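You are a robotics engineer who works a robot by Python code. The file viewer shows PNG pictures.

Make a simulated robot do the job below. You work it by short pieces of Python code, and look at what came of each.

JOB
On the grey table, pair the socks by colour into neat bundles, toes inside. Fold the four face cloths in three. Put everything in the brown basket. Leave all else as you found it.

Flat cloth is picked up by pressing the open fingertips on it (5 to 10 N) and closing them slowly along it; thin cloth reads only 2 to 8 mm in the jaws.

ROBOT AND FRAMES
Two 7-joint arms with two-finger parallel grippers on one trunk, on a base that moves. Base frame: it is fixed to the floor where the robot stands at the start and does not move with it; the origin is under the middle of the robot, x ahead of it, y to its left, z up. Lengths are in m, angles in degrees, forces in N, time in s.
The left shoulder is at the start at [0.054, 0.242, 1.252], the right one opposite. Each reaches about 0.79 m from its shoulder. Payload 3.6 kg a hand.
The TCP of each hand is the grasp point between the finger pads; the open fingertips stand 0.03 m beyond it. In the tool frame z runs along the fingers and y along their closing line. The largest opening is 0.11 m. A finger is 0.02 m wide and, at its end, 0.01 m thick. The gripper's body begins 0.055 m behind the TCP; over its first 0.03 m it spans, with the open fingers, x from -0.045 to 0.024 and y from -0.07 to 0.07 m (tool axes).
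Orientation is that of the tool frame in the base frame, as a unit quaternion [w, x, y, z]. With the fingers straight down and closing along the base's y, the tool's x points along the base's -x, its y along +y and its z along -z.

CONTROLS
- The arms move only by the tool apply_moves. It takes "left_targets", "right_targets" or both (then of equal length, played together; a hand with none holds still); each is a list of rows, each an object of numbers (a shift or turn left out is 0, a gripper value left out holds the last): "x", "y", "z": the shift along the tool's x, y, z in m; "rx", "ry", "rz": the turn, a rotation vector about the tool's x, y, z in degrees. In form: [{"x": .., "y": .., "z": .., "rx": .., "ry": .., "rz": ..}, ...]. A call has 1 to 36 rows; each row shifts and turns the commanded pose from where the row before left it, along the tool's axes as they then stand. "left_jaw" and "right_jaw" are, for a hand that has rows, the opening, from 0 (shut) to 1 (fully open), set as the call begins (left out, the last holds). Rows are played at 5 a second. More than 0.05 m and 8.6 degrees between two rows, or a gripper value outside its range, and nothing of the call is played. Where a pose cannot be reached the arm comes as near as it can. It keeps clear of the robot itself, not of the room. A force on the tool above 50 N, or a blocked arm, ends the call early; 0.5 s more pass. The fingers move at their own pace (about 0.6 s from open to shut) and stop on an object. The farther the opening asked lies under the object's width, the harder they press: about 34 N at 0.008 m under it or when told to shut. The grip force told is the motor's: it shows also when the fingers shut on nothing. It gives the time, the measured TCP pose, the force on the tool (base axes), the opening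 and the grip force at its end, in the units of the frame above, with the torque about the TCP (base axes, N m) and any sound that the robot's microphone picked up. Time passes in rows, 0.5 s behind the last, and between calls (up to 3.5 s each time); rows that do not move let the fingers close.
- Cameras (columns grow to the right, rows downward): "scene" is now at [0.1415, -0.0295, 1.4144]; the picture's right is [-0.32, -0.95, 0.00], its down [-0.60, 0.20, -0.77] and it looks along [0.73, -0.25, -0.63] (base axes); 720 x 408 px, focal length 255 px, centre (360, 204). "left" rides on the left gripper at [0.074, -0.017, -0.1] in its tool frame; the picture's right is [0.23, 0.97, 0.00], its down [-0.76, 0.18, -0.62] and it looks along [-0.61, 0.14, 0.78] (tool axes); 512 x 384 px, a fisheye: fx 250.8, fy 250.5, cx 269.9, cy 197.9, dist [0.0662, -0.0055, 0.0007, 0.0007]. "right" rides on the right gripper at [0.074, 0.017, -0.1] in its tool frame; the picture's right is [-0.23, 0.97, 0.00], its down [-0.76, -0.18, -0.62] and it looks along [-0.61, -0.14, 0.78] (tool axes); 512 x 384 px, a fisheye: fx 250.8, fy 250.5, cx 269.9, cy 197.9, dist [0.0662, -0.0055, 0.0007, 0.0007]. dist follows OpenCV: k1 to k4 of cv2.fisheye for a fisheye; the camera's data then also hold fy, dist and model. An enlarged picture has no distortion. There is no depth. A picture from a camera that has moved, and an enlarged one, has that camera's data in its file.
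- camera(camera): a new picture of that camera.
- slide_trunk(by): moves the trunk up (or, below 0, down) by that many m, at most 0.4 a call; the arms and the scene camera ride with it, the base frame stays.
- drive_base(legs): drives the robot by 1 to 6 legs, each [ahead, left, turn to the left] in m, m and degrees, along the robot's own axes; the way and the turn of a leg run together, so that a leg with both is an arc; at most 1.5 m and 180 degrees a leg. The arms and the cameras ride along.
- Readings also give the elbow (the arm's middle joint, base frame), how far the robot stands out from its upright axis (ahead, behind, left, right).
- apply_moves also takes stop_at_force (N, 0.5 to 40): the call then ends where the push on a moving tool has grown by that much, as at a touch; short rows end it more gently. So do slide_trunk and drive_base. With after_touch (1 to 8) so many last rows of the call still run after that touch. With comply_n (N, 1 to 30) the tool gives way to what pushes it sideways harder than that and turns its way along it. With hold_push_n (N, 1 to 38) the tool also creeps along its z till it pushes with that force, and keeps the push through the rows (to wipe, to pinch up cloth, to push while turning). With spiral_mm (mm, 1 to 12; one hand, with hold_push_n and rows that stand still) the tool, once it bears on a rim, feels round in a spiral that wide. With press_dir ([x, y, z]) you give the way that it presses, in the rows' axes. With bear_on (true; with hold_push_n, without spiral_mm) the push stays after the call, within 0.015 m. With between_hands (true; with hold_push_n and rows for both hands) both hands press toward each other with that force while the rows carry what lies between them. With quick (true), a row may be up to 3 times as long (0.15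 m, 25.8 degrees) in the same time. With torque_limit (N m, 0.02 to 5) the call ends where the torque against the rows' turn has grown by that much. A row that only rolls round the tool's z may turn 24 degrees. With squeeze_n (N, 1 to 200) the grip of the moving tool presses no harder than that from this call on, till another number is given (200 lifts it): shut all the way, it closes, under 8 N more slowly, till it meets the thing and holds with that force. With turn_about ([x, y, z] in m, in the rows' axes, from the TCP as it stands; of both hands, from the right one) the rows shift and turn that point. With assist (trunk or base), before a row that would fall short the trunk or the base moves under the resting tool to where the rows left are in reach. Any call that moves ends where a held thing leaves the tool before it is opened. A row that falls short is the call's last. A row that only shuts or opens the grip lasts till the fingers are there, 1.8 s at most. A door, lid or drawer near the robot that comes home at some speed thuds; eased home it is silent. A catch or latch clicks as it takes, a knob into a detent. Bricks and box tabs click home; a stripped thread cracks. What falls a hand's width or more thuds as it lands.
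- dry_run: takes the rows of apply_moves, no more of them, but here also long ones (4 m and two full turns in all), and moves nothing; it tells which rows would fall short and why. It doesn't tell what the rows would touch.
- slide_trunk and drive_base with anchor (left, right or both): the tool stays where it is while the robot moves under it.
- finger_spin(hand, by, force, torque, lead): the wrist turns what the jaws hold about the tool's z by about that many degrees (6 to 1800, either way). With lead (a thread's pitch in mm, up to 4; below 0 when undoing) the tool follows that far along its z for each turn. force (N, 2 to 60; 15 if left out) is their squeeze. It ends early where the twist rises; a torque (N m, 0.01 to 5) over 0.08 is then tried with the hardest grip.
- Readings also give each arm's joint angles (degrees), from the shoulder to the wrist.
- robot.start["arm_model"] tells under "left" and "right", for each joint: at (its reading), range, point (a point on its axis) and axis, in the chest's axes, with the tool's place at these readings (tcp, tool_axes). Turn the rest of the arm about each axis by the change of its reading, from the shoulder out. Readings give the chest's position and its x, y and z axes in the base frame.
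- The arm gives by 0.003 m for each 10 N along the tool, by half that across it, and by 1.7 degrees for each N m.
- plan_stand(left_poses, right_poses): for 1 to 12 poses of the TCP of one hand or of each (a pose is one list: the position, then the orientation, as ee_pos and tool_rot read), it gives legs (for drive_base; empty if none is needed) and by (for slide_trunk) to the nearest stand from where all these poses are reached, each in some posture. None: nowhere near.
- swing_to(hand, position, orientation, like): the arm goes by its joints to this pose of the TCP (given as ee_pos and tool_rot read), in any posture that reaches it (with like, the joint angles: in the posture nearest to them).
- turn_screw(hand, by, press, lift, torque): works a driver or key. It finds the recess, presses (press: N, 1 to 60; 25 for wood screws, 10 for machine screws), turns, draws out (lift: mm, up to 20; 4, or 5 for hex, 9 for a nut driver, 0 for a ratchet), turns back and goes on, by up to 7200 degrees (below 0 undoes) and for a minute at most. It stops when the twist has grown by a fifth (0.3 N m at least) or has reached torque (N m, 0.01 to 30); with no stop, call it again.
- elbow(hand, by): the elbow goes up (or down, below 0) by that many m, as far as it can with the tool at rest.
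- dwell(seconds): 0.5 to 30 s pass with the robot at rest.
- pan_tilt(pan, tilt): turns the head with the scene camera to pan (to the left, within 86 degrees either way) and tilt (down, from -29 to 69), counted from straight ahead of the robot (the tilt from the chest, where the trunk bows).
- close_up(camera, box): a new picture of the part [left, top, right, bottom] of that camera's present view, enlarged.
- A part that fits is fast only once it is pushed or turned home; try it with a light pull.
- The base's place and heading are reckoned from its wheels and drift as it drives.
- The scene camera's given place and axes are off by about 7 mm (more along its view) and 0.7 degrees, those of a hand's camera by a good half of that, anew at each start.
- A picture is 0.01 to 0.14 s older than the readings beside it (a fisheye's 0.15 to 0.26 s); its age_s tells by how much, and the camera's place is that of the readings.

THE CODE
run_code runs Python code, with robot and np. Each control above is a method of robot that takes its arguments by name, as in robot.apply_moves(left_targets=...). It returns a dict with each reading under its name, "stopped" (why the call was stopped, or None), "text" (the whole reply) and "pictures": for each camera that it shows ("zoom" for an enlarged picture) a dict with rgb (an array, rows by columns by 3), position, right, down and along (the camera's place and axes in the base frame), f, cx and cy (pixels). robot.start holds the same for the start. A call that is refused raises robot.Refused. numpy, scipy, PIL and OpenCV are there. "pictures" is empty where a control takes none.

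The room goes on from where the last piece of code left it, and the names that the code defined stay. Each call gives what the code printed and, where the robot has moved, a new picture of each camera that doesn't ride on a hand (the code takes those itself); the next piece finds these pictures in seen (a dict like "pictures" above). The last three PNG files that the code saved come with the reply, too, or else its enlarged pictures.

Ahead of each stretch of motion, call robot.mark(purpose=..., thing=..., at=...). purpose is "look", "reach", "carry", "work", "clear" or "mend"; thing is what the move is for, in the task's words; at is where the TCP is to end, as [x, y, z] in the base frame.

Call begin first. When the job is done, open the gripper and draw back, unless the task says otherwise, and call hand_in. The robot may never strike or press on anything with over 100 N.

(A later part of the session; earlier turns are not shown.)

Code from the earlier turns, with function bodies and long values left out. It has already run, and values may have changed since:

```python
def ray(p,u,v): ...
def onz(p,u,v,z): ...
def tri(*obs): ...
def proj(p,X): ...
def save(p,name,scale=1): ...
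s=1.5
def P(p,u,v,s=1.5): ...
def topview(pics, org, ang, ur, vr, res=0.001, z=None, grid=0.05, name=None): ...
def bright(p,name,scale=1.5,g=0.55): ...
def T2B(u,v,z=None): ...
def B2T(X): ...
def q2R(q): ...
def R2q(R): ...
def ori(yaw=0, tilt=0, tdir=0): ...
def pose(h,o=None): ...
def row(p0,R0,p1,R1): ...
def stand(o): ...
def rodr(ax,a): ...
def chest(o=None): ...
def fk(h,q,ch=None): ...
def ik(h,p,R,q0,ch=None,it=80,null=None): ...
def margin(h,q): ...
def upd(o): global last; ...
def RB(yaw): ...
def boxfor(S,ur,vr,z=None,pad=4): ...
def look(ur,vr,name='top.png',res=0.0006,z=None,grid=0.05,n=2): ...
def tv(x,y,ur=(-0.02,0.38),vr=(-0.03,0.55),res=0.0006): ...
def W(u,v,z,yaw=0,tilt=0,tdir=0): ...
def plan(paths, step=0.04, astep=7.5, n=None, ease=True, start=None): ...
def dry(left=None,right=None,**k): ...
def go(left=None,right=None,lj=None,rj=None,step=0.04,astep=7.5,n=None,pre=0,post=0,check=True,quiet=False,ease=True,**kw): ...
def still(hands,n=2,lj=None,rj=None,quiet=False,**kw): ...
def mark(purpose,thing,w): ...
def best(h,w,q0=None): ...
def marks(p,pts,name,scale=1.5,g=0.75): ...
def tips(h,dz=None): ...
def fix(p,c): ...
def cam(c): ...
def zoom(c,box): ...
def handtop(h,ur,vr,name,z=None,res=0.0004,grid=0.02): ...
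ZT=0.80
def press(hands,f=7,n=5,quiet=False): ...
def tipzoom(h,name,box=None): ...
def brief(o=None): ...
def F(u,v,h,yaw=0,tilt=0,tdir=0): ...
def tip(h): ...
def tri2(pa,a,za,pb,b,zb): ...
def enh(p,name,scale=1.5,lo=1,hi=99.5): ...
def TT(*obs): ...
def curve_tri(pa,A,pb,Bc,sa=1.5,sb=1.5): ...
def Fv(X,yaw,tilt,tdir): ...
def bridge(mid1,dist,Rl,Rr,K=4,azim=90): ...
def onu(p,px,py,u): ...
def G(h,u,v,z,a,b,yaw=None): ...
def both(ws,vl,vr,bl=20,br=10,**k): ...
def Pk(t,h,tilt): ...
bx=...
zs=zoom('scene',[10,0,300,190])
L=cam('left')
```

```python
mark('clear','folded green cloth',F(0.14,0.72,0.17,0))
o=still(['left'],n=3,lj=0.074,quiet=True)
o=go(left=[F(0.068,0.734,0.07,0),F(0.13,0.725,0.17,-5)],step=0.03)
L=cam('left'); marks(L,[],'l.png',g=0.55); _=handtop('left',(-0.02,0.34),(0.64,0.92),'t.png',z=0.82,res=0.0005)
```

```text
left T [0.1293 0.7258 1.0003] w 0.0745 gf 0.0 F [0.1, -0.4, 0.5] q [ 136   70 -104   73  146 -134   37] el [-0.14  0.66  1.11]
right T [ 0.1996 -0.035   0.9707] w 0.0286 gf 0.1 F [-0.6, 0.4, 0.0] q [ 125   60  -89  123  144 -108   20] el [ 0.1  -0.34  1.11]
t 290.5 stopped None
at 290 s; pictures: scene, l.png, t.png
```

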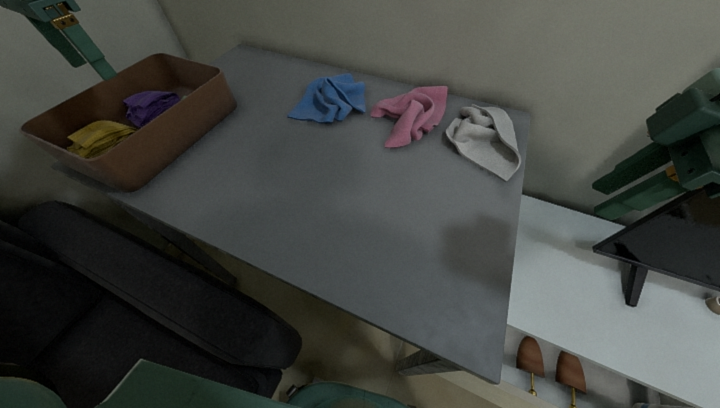

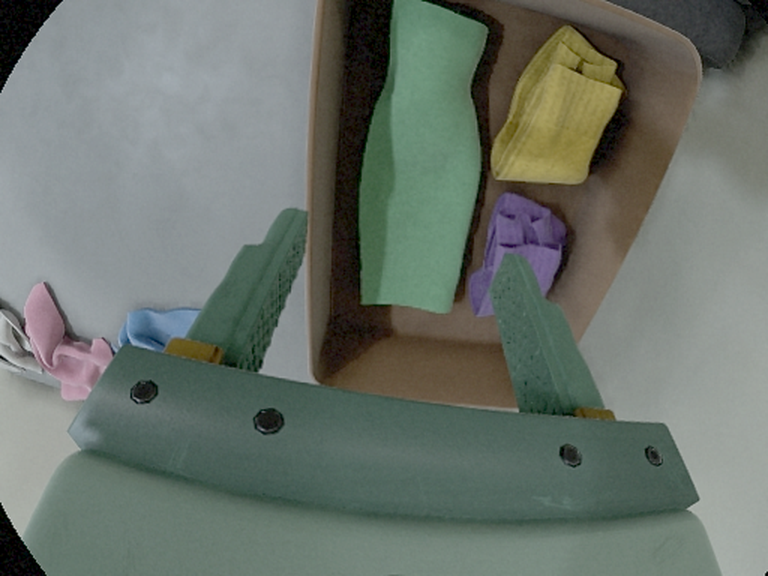

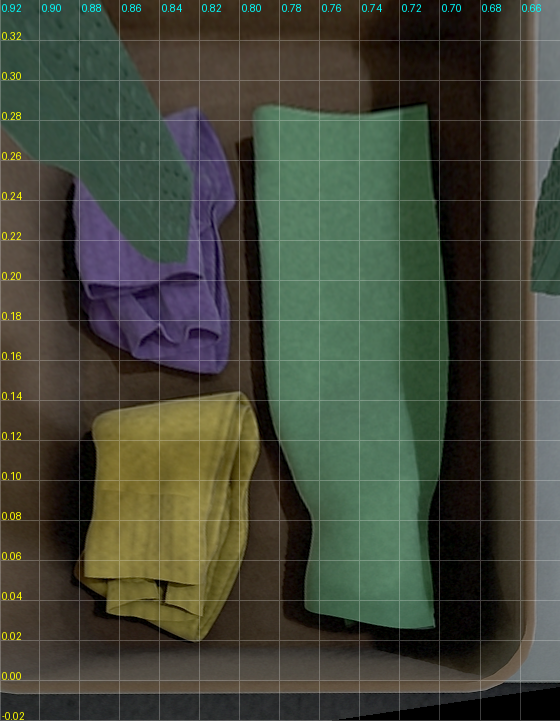

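```python
mark('work','folded green cloth',F(0.062,0.737,0.02,0))
o=go(left=[F(0.07,0.736,0.08,0),F(0.062,0.737,0.024,0)],lj=0.014,step=[0.04,0.018],quiet=True)
marks(cam('left'),[],'l0.png',g=0.5); brief()
o=still(['left'],n=3,lj=0.05,quiet=True)
marks(cam('left'),[],'l1.png',g=0.5); brief()
mark('clear','folded green cloth',F(0.14,0.70,0.17,-20))
o=go(left=[F(0.062,0.737,0.07,0),F(0.13,0.715,0.16,-15)],step=0.035)
_=handtop('left',(-0.02,0.34),(0.64,0.92),'t.png',z=0.82,res=0.0005)
```

```text
left T [0.0624 0.7374 0.854 ] w 0.0473 gf 0.0 F [-0.6, -0.3, 1.9] q [ 121   87 -106   90  125 -107   26] el [-0.22  0.67  1.05]
right T [ 0.1995 -0.0352  0.9707] w 0.0286 gf 0.0 F [-0.8, 0.4, 0.2] q [ 125   60  -89  123  144 -108   20] el [ 0.1  -0.34  1.11]
t 292.4 stopped None
left T [0.0623 0.7367 0.8538] w 0.0503 gf 0.1 F [-0.1, -0.4, 1.5] q [ 121   87 -106   90  125 -107   27] el [-0.22  0.67  1.05]
right T [ 0.1995 -0.0352  0.9707] w 0.0286 gf 0.0 F [-0.8, 0.5, 0.0] q [ 125   60  -89  123  144 -108   20] el [ 0.1  -0.34  1.11]
t 298.1 stopped None
left T [0.1298 0.7164 0.9904] w 0.0503 gf 0.0 F [-0.2, -0.2, 0.2] q [ 134   71 -102   76  144 -132   28] el [-0.14  0.66  1.1 ]
right T [ 0.1996 -0.035   0.9706] w 0.0286 gf 0.0 F [-0.8, 0.5, -0.1] q [ 125   60  -89  123  143 -108   20] el [ 0.1  -0.34  1.11]
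t 299.8 stopped None
at 300 s; pictures: scene, l0.png, l1.png, t.png
```

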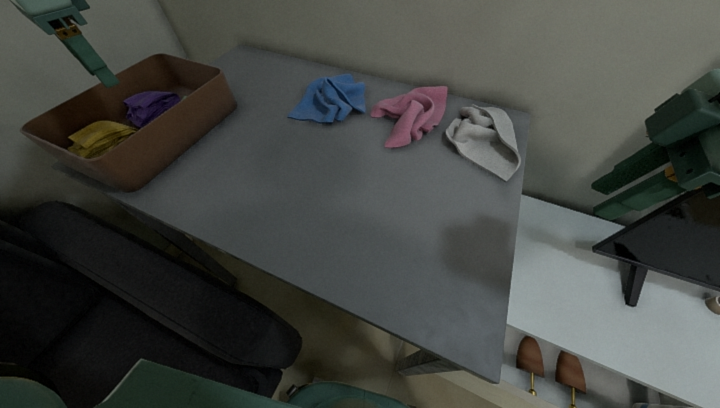

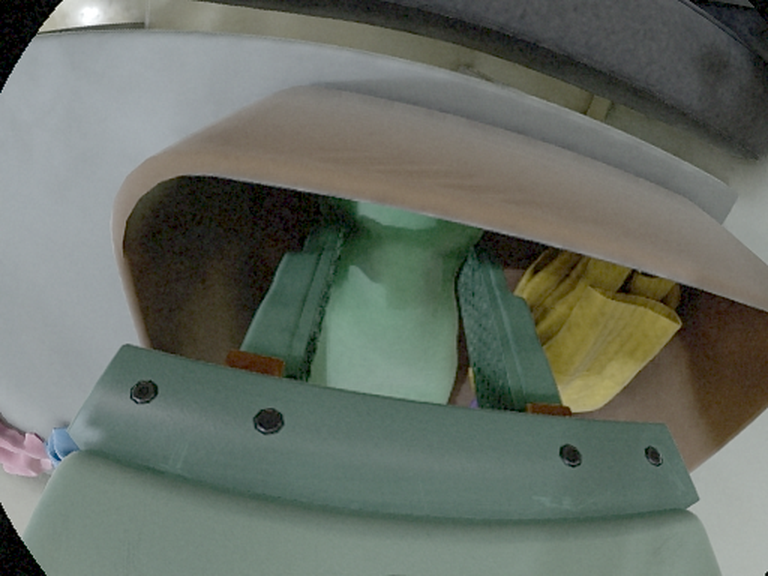

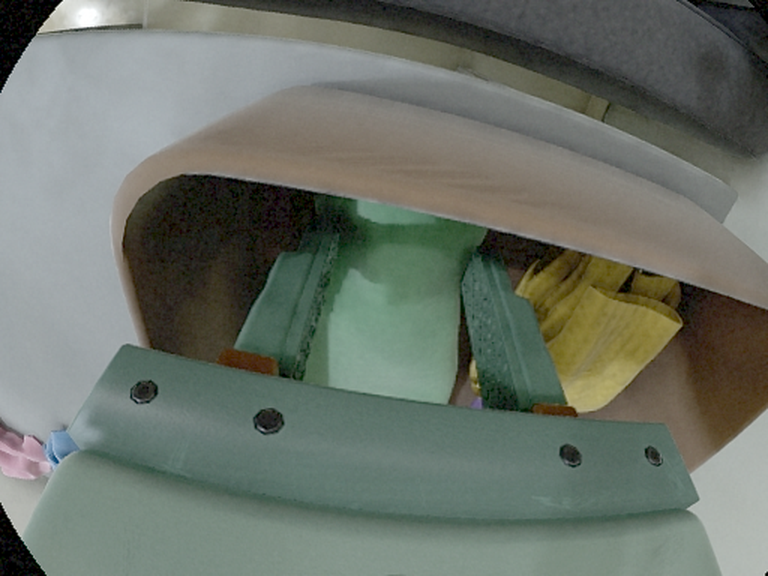

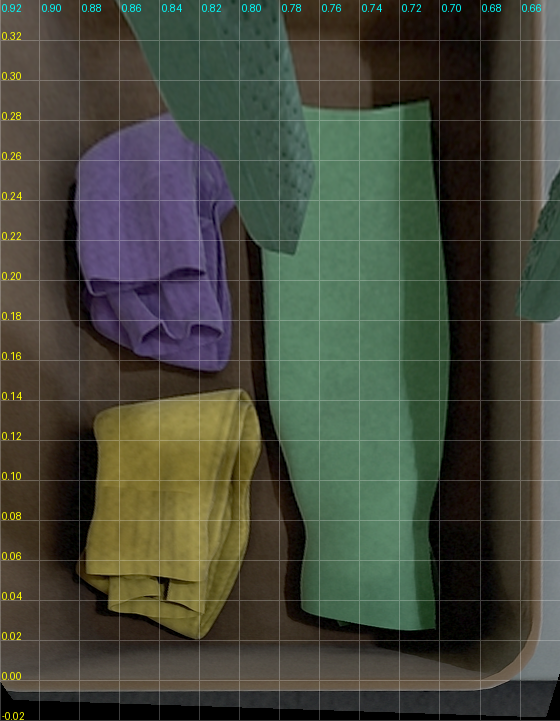

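```python
mark('reach','blue cloth',F(0.345,0.515,0.004,-85))
o=go(left=[F(0.24,0.60,0.15,-50),F(0.33,0.52,0.10,-85)],lj=0.032,step=0.045,squeeze_n=30)
_=handtop('left',(0.28,0.62),(0.30,0.62),'t.png',z=0.808,res=0.0004)
_=look((0.28,0.62),(0.15,0.62),res=0.0005,z=0.808,grid=0.02,n=2)
enh(zoom('scene',[280,60,380,132]),'s.png')
```

```text
left T [0.3295 0.519  0.9292] w 0.0323 gf 0.1 F [0.3, 0.1, 0.2] q [ 113   31  -87   53  132 -122  -32] el [0.04 0.54 1.08]
right T [ 0.1998 -0.0352  0.9706] w 0.0286 gf 0.1 F [-0.8, 0.4, 0.5] q [ 125   60  -89  123  144 -108   20] el [ 0.1  -0.34  1.1 ]
t 302.4 stopped None
at 302 s; pictures: scene, t.png, top.png, s.png
```

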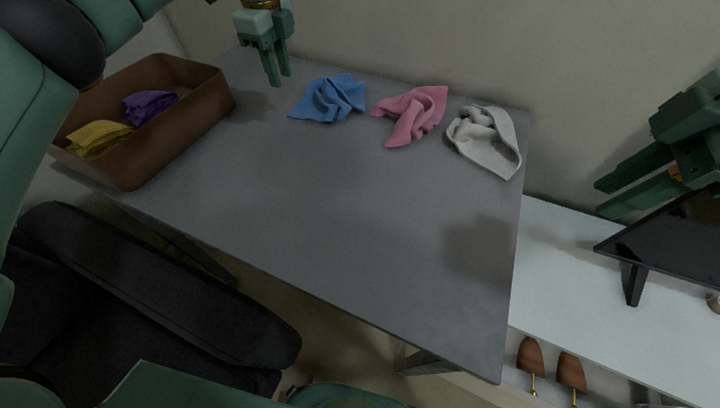

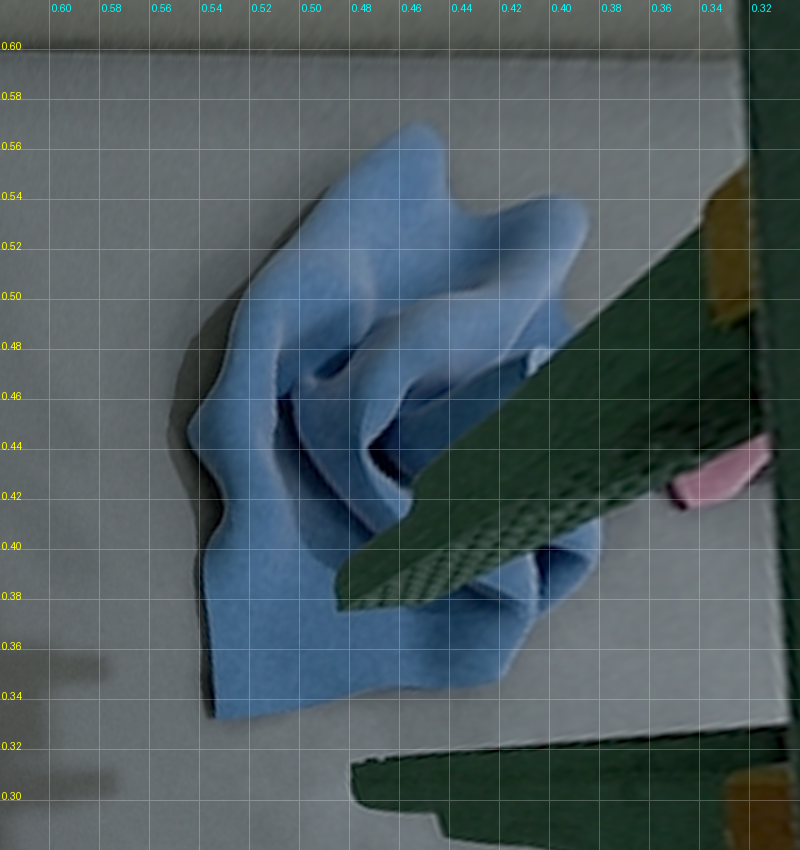

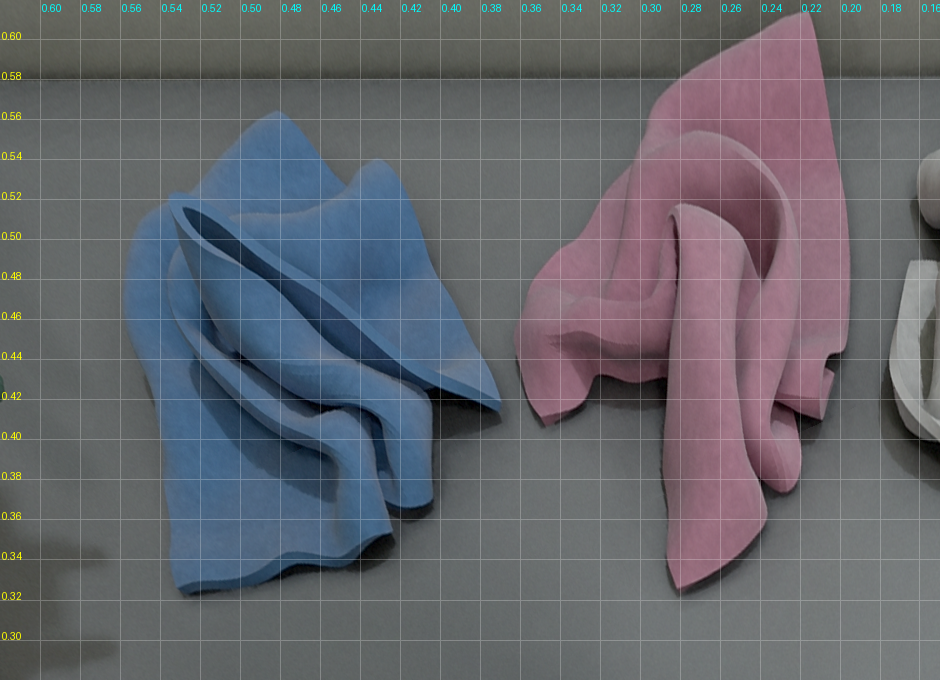

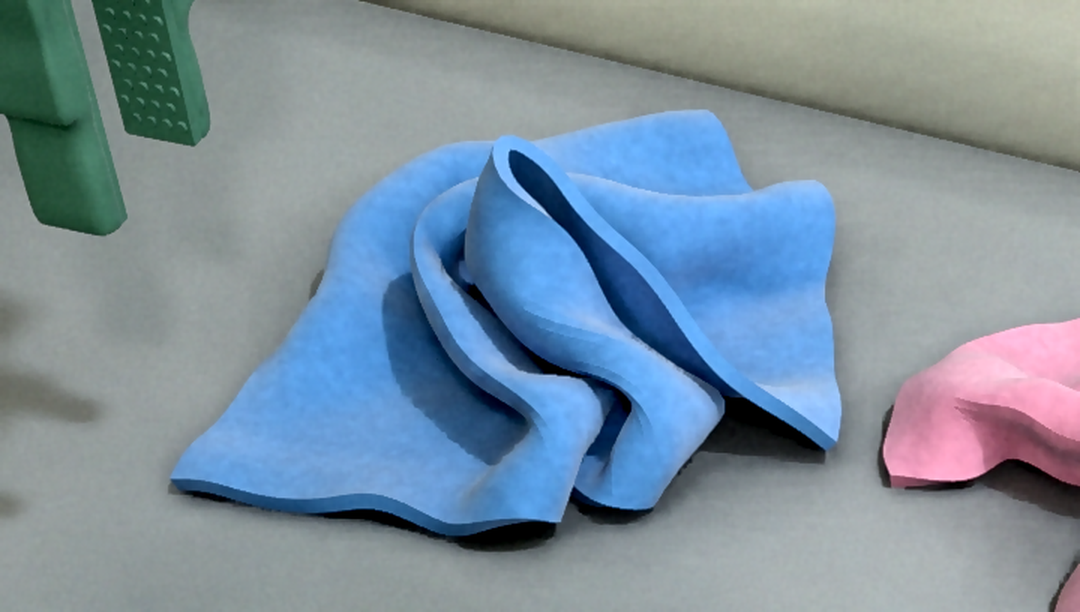

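```python
o=go(left=[F(0.339,0.526,0.04,-124),F(0.341,0.5265,0.014,-130)],step=0.03,quiet=True)
press(['left'],f=7,n=4)
tipzoom('left','l1.png')
o=still(['left'],n=4,lj=0,hold_push_n=7,squeeze_n=30)
tipzoom('left','l0.png');
```

```text
left T [0.342  0.5264 0.8359] w 0.0323 gf 0.1 F [1.3, 0.2, 4.9] q [ 100   28  -76   47  116 -114  -85] el [0.05 0.53 1.02]
right T [ 0.1992 -0.0353  0.9705] w 0.0286 gf 0.0 F [-0.5, 0.4, 0.3] q [ 125   60  -89  123  144 -108   20] el [ 0.1  -0.34  1.1 ]
t 305.6 stopped None
left T [0.3425 0.5264 0.8355] w 0.0037 gf 33.9 F [0.5, -0.5, 7.0] q [ 100   28  -76   47  115 -113  -86] el [0.05 0.53 1.02]
right T [ 0.1991 -0.0355  0.9704] w 0.0286 gf 0.1 F [-0.6, 0.3, 0.3] q [ 125   60  -89  123  144 -108   20] el [ 0.1  -0.34  1.1 ]
t 307.3 stopped None
at 307 s; pictures: scene, l1.png, l0.png
```

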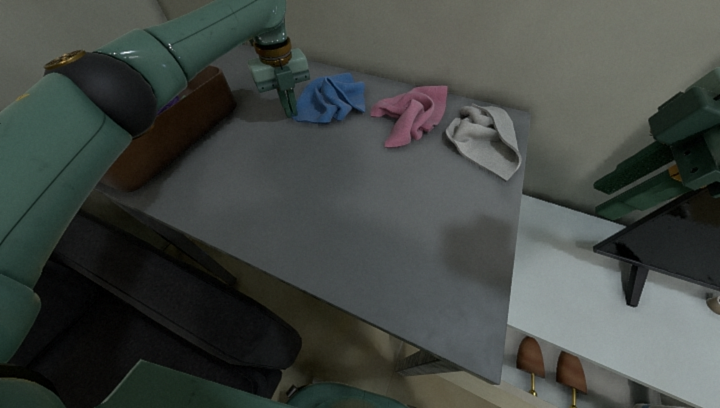

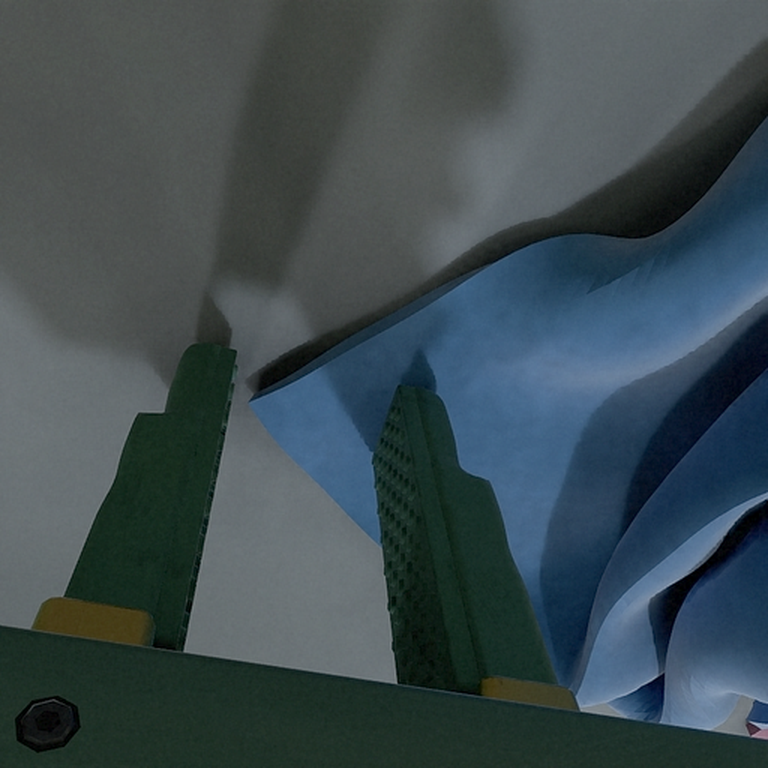

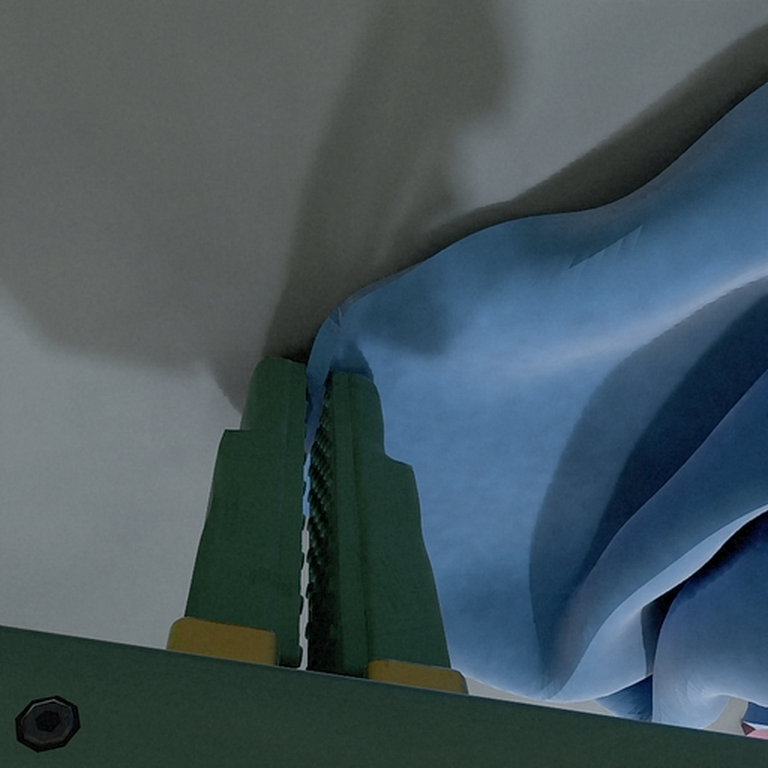

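```python
wl=F(0.23,0.37,0.375,-135,45,-45); wr=F(0.2,0.16,0.15,85,68,85)
mark('carry','blue cloth',wl)
o=go(left=[F(0.315,0.52,0.08,-130,3,-20),F(0.265,0.48,0.25,-132,25,-30),wl],right=[F(0.2,0.0,0.14,89,22,88),F(0.2,0.08,0.145,87,45,86),wr],rj=0.03,step=0.035,post=4)
marks(cam('left'),[],'l.png'); zr=zoom('right',[190,45,390,245]); enh(zr,'r.png'); zs=zoom('scene',[250,10,420,190]); enh(zs,'s.png')
```

```text
left T [0.2163 0.3845 1.1942] w 0.0037 gf 33.4 F [-1.5, -0.4, 2.3] q [ 124   48  -58   94  143 -106  -55] el [-0.04  0.61  1.13]
right T [0.1977 0.1327 0.9617] w 0.0286 gf 0.0 F [-0.8, 0.0, 0.4] q [ 92  57 -75 130 100 -33   2] el [ 0.12 -0.32  1.  ]
t 311.0 stopped None
at 312 s; pictures: scene, l.png, r.png, s.png
```

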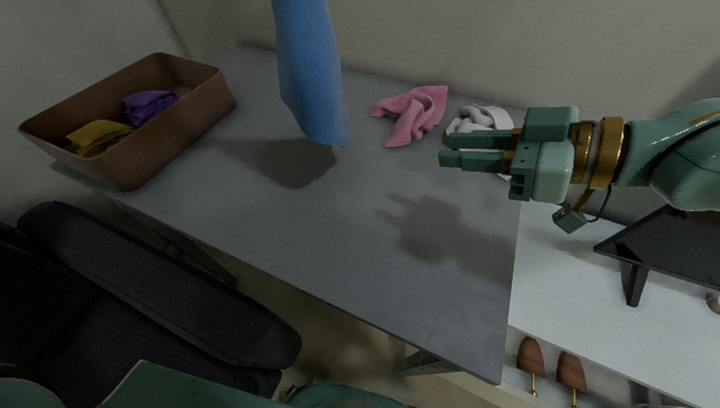

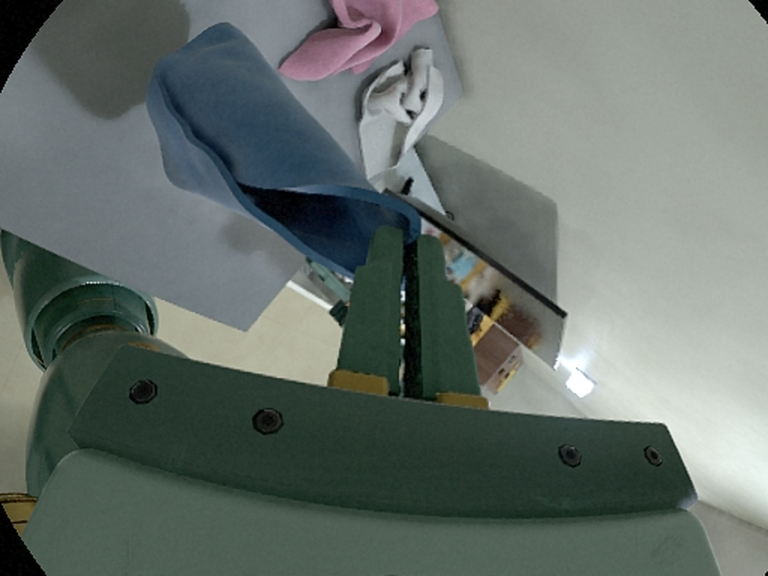

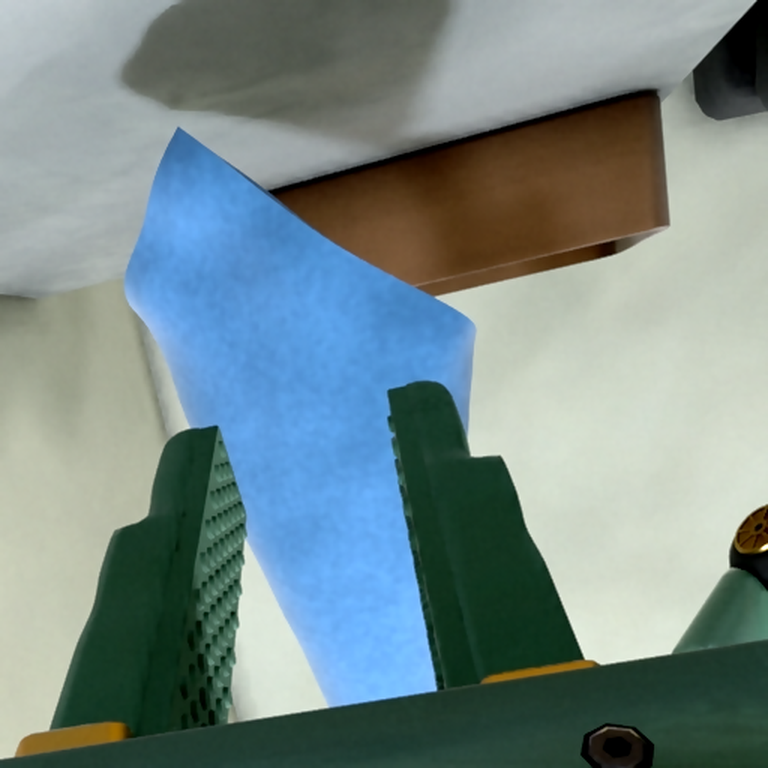

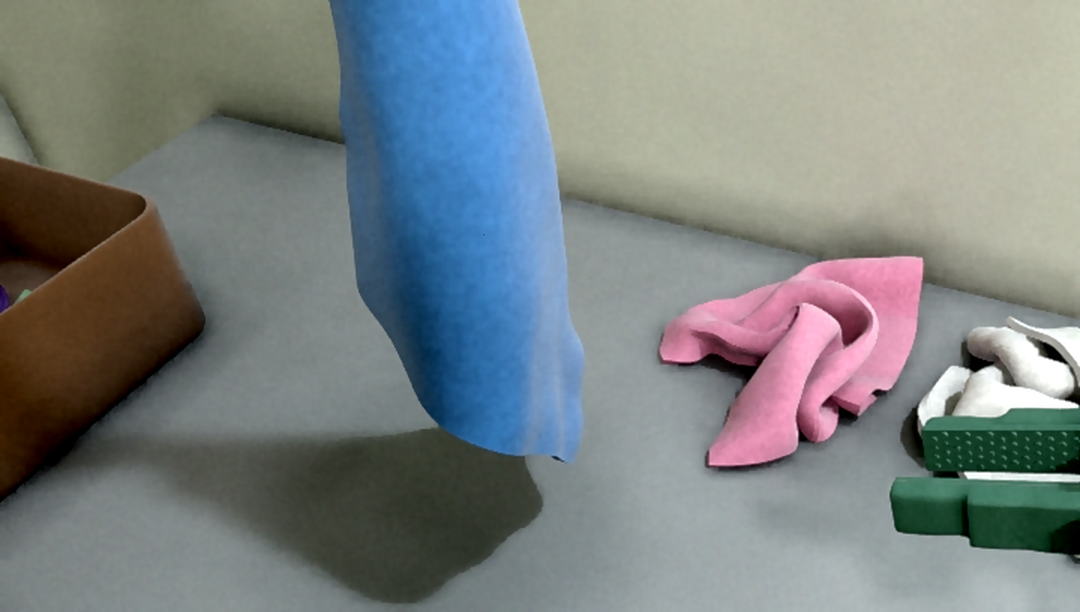

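```python
wl=F(0.21,0.37,0.375,-242,45,-52)
mark('work','blue cloth',wl)
o=go(left=[F(0.22,0.37,0.375,-190,45,-48),wl],astep=8,post=5)
zl=zoom('left',[120,40,400,300]); enh(zl,'l.png'); zr=zoom('right',[190,45,390,245]); enh(zr,'r.png'); zs=zoom('scene',[250,10,420,190]); enh(zs,'s.png')
```

```text
left T [0.1973 0.3873 1.1956] w 0.0037 gf 34.3 F [-1.8, -0.6, 1.5] q [ 110   40  -33   95  149 -130 -144] el [0.   0.59 1.08]
right T [0.1978 0.1328 0.9617] w 0.0286 gf 0.1 F [-0.8, 0.2, 0.5] q [ 92  57 -75 130 100 -33   2] el [ 0.12 -0.32  1.  ]
t 316.3 stopped None
at 317 s; pictures: scene, l.png, r.png, s.png
```

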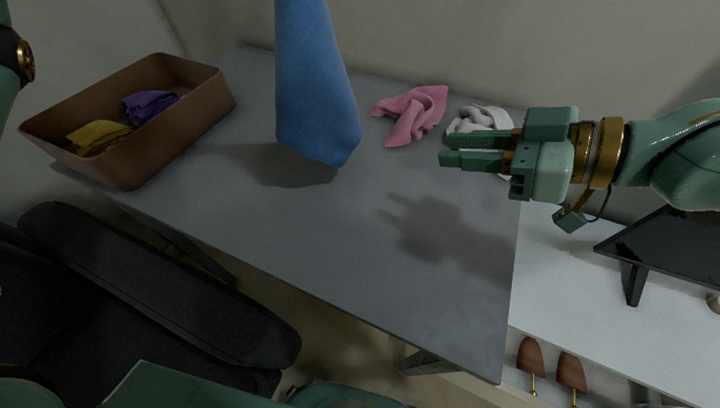

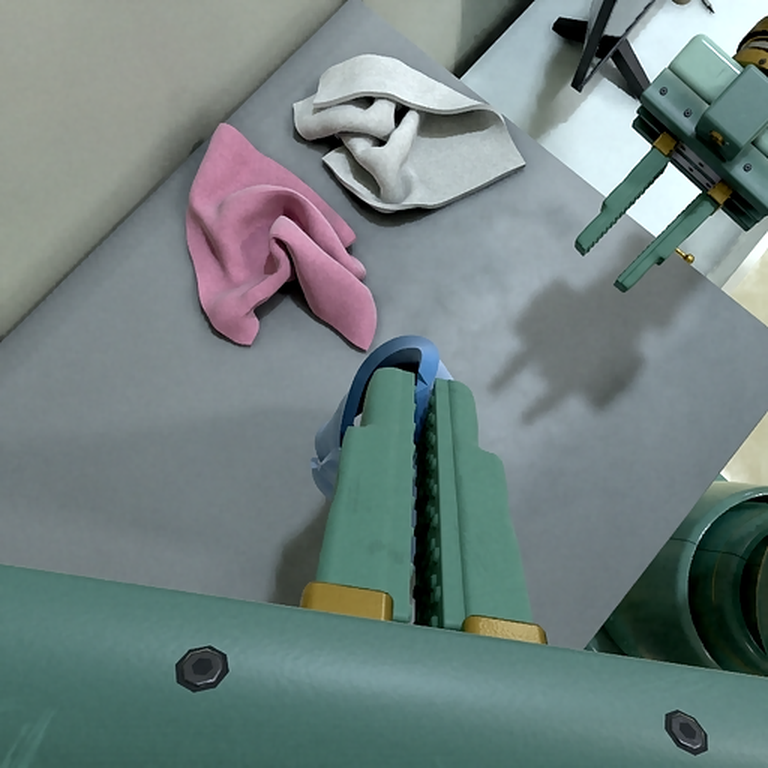

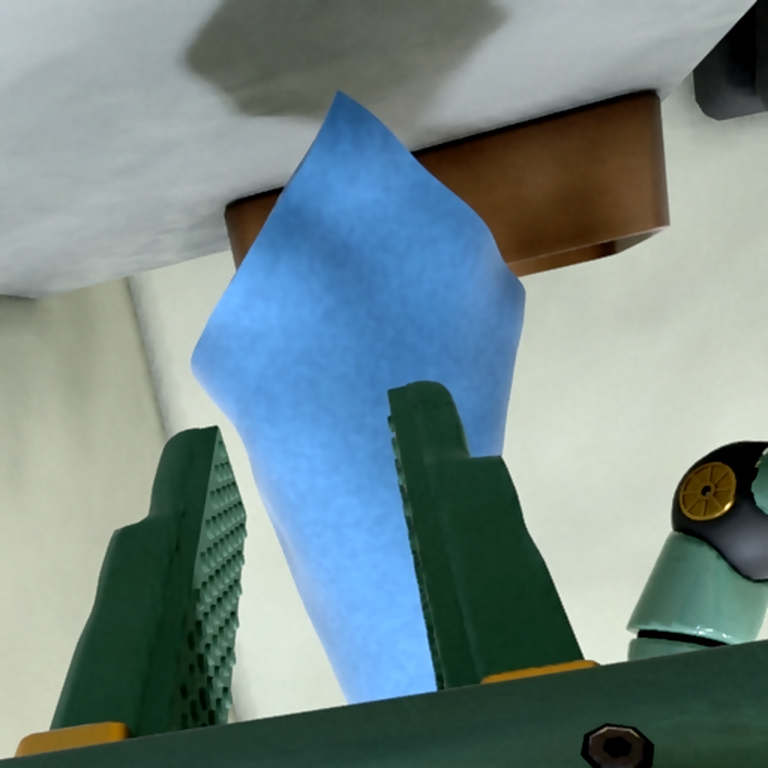

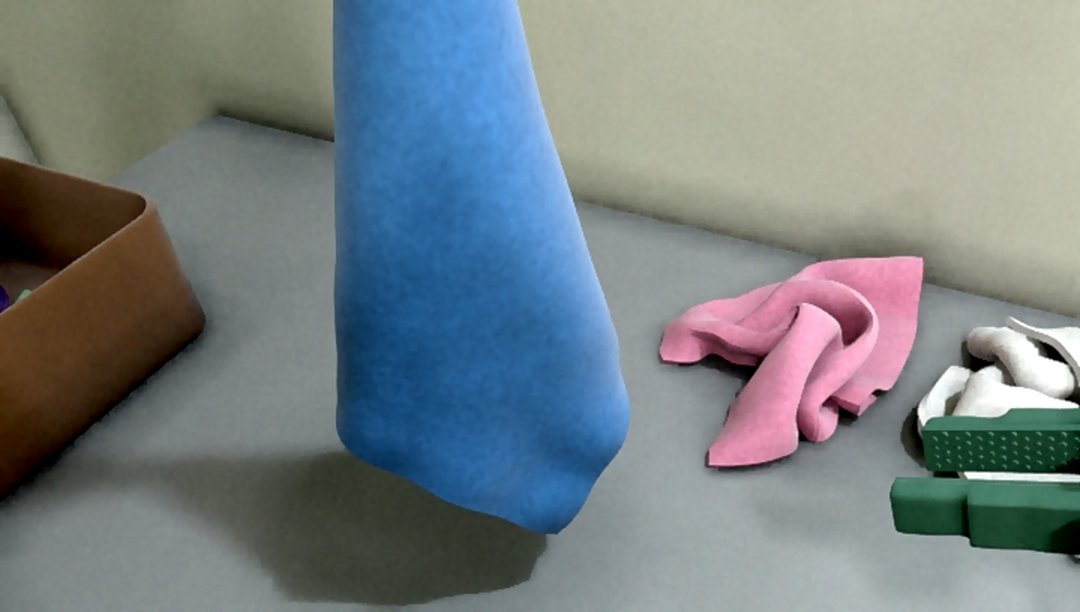

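```python
for t in (10,20,30):
    dry(left=[F(0.25,0.29,0.365,-250,(45+t)/2,-58),F(0.275,0.24,0.345,-255,t,-65),F(0.2,0.24,0.245,-255,t*0.6,-65),F(0.1,0.24,0.13,-255,0),F(0.035,0.245,0.055,-255,0)])
```

```text
DRY: left hand would fall short: row 2 (row 2: joint 5 at its end (1 is at the shoulder); short by 0.009 m and 3.0 degrees; another posture of the arm reaches the last pose; with assist the robot looks for a place from which the rows are in reach)
DRY: every row is in reach
DRY: every row is in reach
at 318 s; pictures: scene
```

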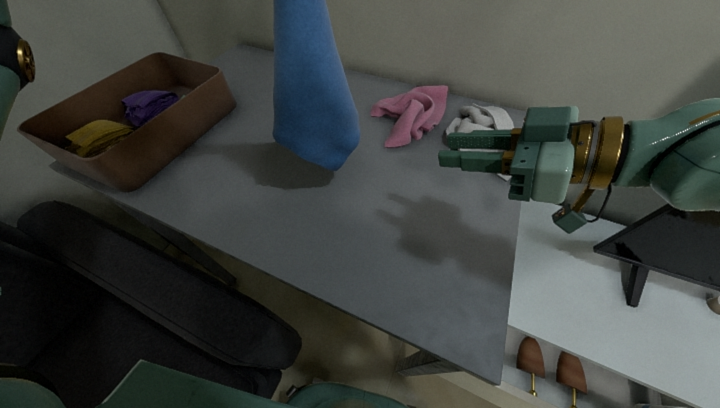

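```python
lw=[F(0.25,0.30,0.368,-250,33,-58),F(0.275,0.25,0.35,-255,20,-65),F(0.205,0.245,0.25,-255,12,-65),F(0.11,0.245,0.135,-255,0),F(0.04,0.25,0.06,-255,0)]
rw=[F(0.21,0.09,0.15,87,48,86),F(0.22,0.03,0.15,90,26,88),F(0.23,0.02,0.145,90,10,90),F(0.235,0.03,0.135,90,2,90),F(0.24,0.04,0.13,90,0,90)]
mark('work','blue cloth',lw[-1])
o=go(left=lw,right=rw,step=0.028,post=2)
_=look((0.0,0.40),(0.05,0.45),res=0.0005,z=0.81,grid=0.02,n=2)
marks(cam('right'),[],'r.png'); marks(cam('left'),[],'l.png');
```

```text
left T [0.0402 0.2491 0.8903] w 0.0034 gf 34.1 F [0.0, -0.2, 0.2] q [ 100   28  -76  138  139 -127 -111] el [0.05 0.53 1.02]
right T [0.2397 0.0396 0.9594] w 0.0286 gf 0.0 F [-0.9, 0.6, 0.0] q [ 126   38  -95  108  143 -112   27] el [ 0.16 -0.24  1.13]
t 322.6 stopped None
at 323 s; pictures: scene, top.png, r.png, l.png
```

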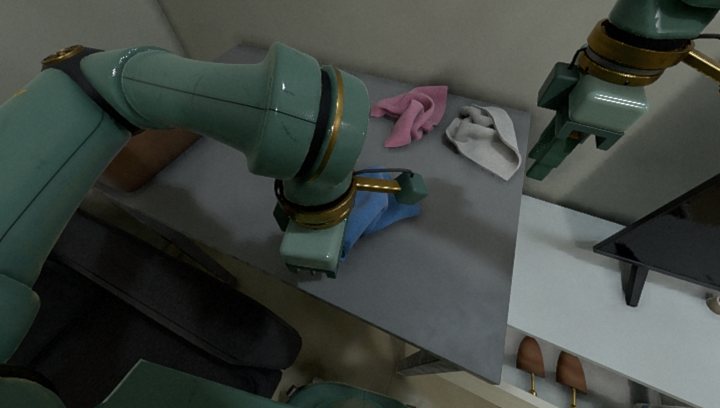

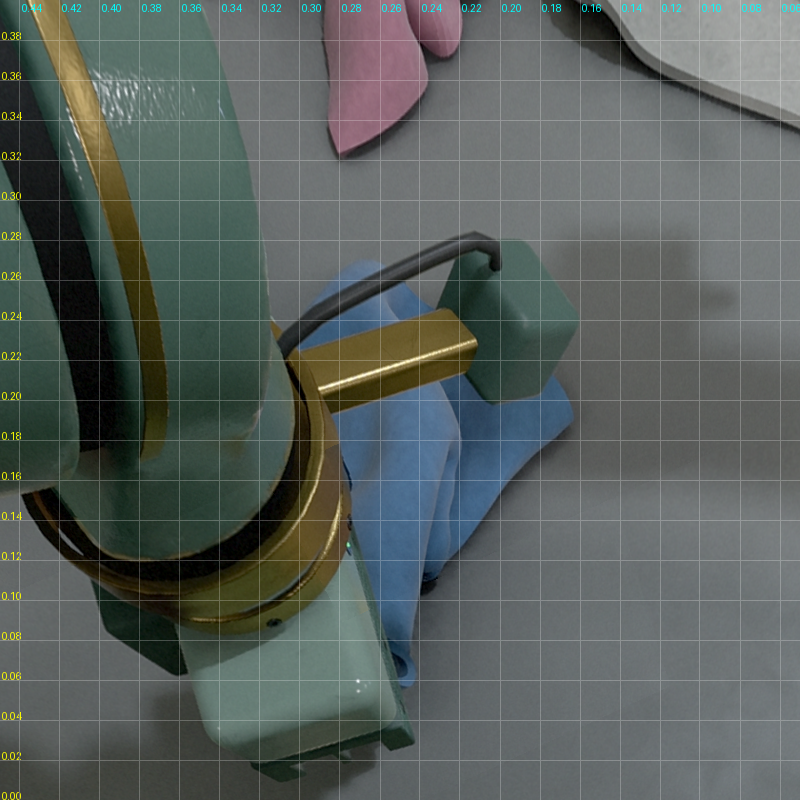

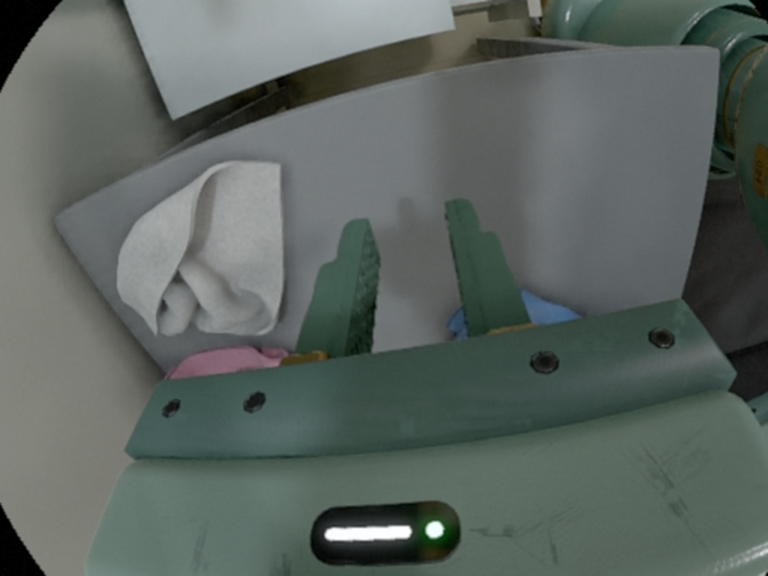

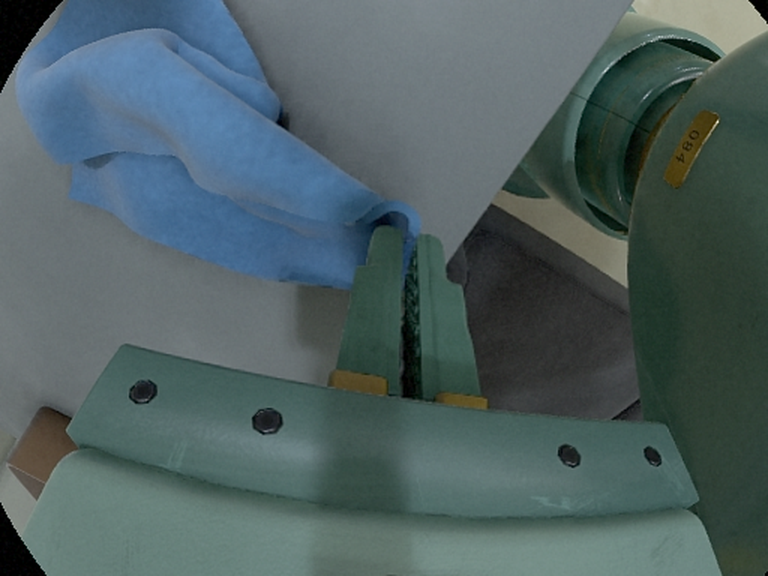

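```python
zl=zoom('left',[10,20,230,240]); enh(zl,'l.png')
_=handtop('left',(0.0,0.34),(0.12,0.46),'t.png',z=0.807,res=0.0005)
```

```text
at 323 s; pictures: l.png, t.png
```

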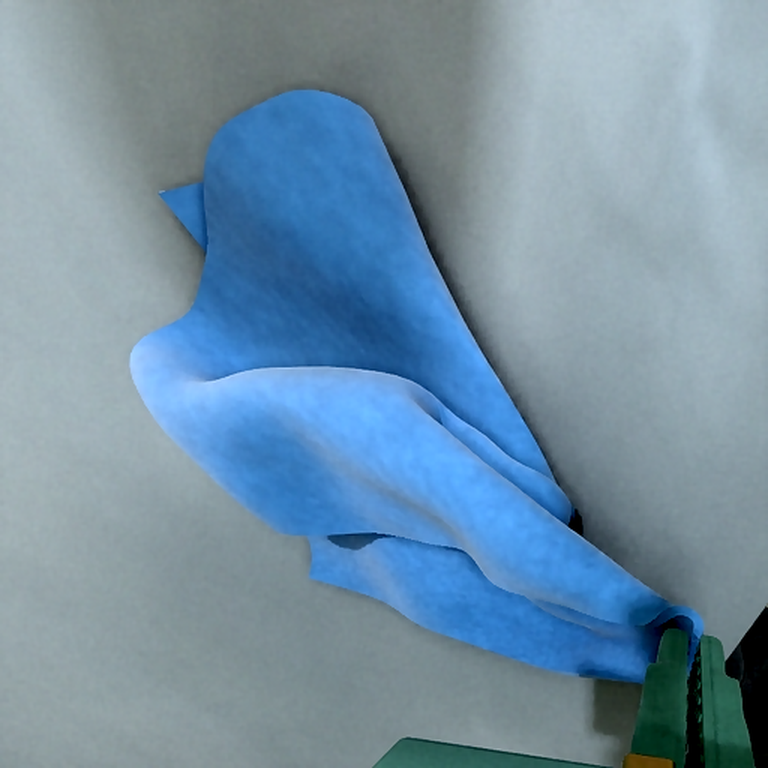

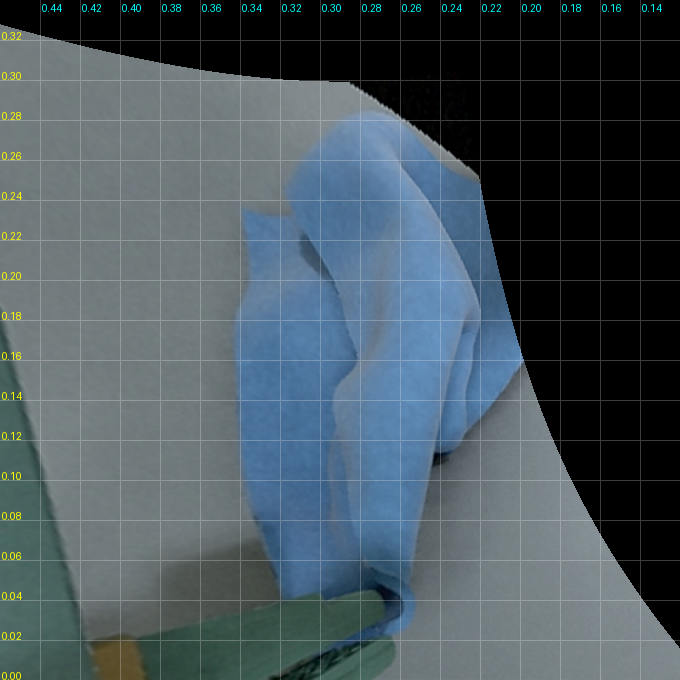

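```python
o=go(left=[F(0.052,0.245,0.03,-255),F(0.058,0.243,0.01,-255)],step=0.018,quiet=True)
mark('reach','corners of the blue cloth',F(0.218,0.332,0.004,-178))
o=still(['left'],n=2,lj=0.03,quiet=True)
o=go(left=[F(0.045,0.245,0.05,-252),F(0.12,0.30,0.09,-220),F(0.215,0.345,0.07,-178)],right=[F(0.225,0.05,0.125,91),F(0.14,0.10,0.11,95),F(0.06,0.19,0.08,100)],step=0.035)
_=handtop('left',(0.12,0.32),(0.24,0.42),'l.png',z=0.807,res=0.0003)
_=handtop('right',(-0.02,0.18),(0.14,0.34),'r.png',z=0.806,res=0.0003)
marks(cam('right'),[],'r2.png');
```

```text
left T [0.2155 0.3455 0.8989] w 0.0296 gf 0.0 F [-0.3, -0.1, 0.2] q [ 108   36  -84  102  133 -119  -82] el [0.03 0.56 1.06]
right T [0.0586 0.1903 0.9105] w 0.0286 gf 0.1 F [-1.1, 0.3, -0.3] q [125   7 -94 119 134 -95  49] el [ 0.18 -0.07  1.14]
t 327.7 stopped None
at 328 s; pictures: scene, l.png, r.png, r2.png
```

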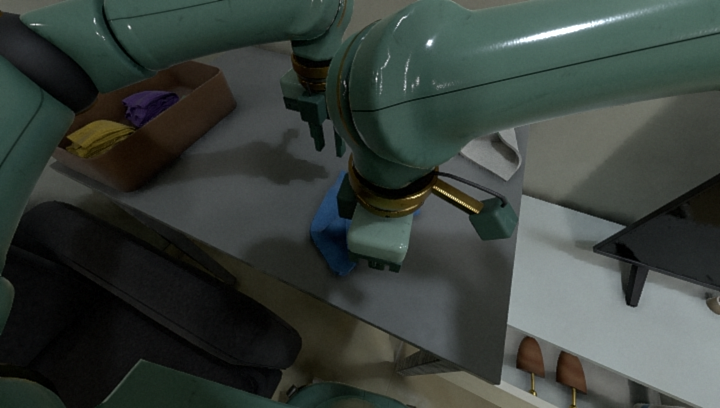

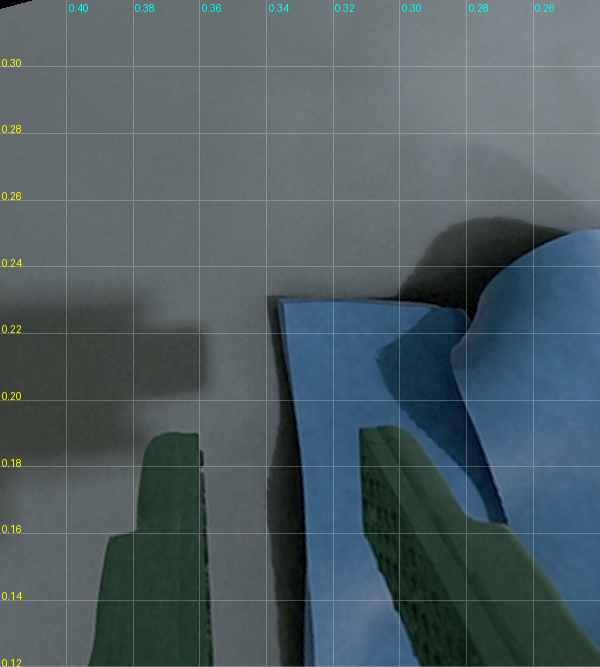

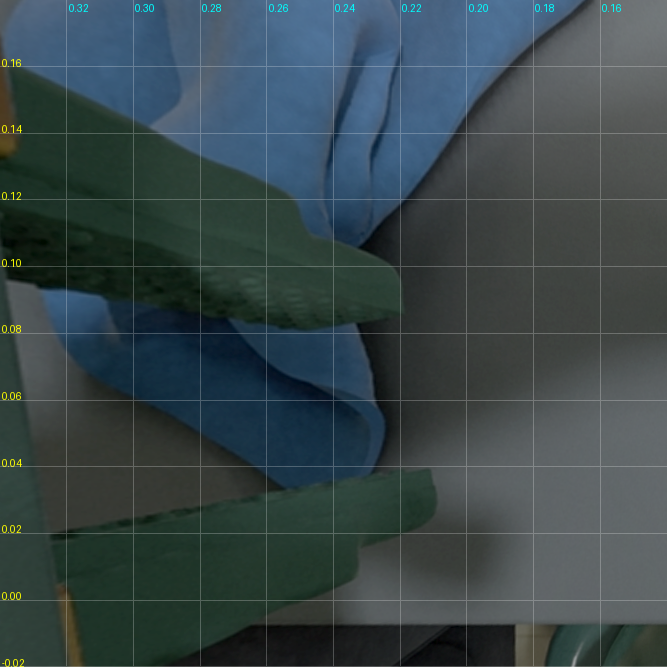

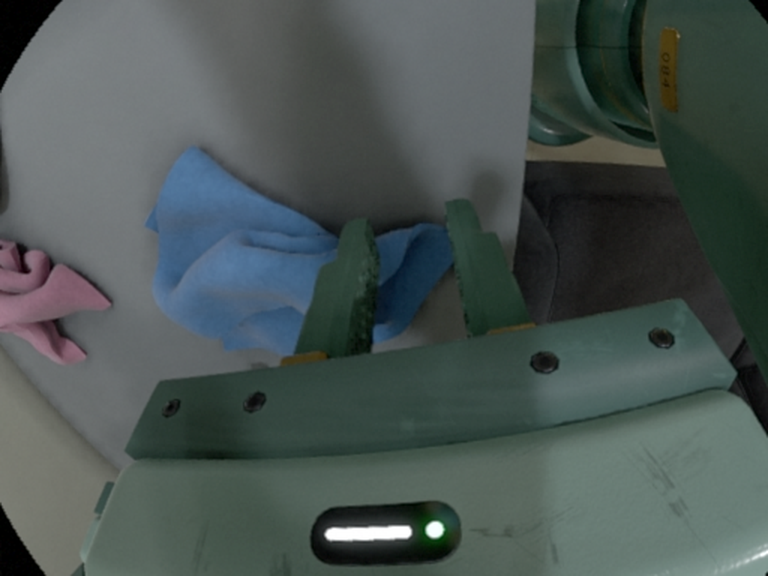

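```python
zs=zoom('scene',[295,215,385,295]); enh(zs,'s.png')
_=look((-0.02,0.14),(0.18,0.36),res=0.0003,z=0.806,grid=0.02,n=1)
zr=zoom('right',[230,110,340,230]); enh(zr,'r.png')
```

```text
at 328 s; pictures: s.png, top.png, r.png
```

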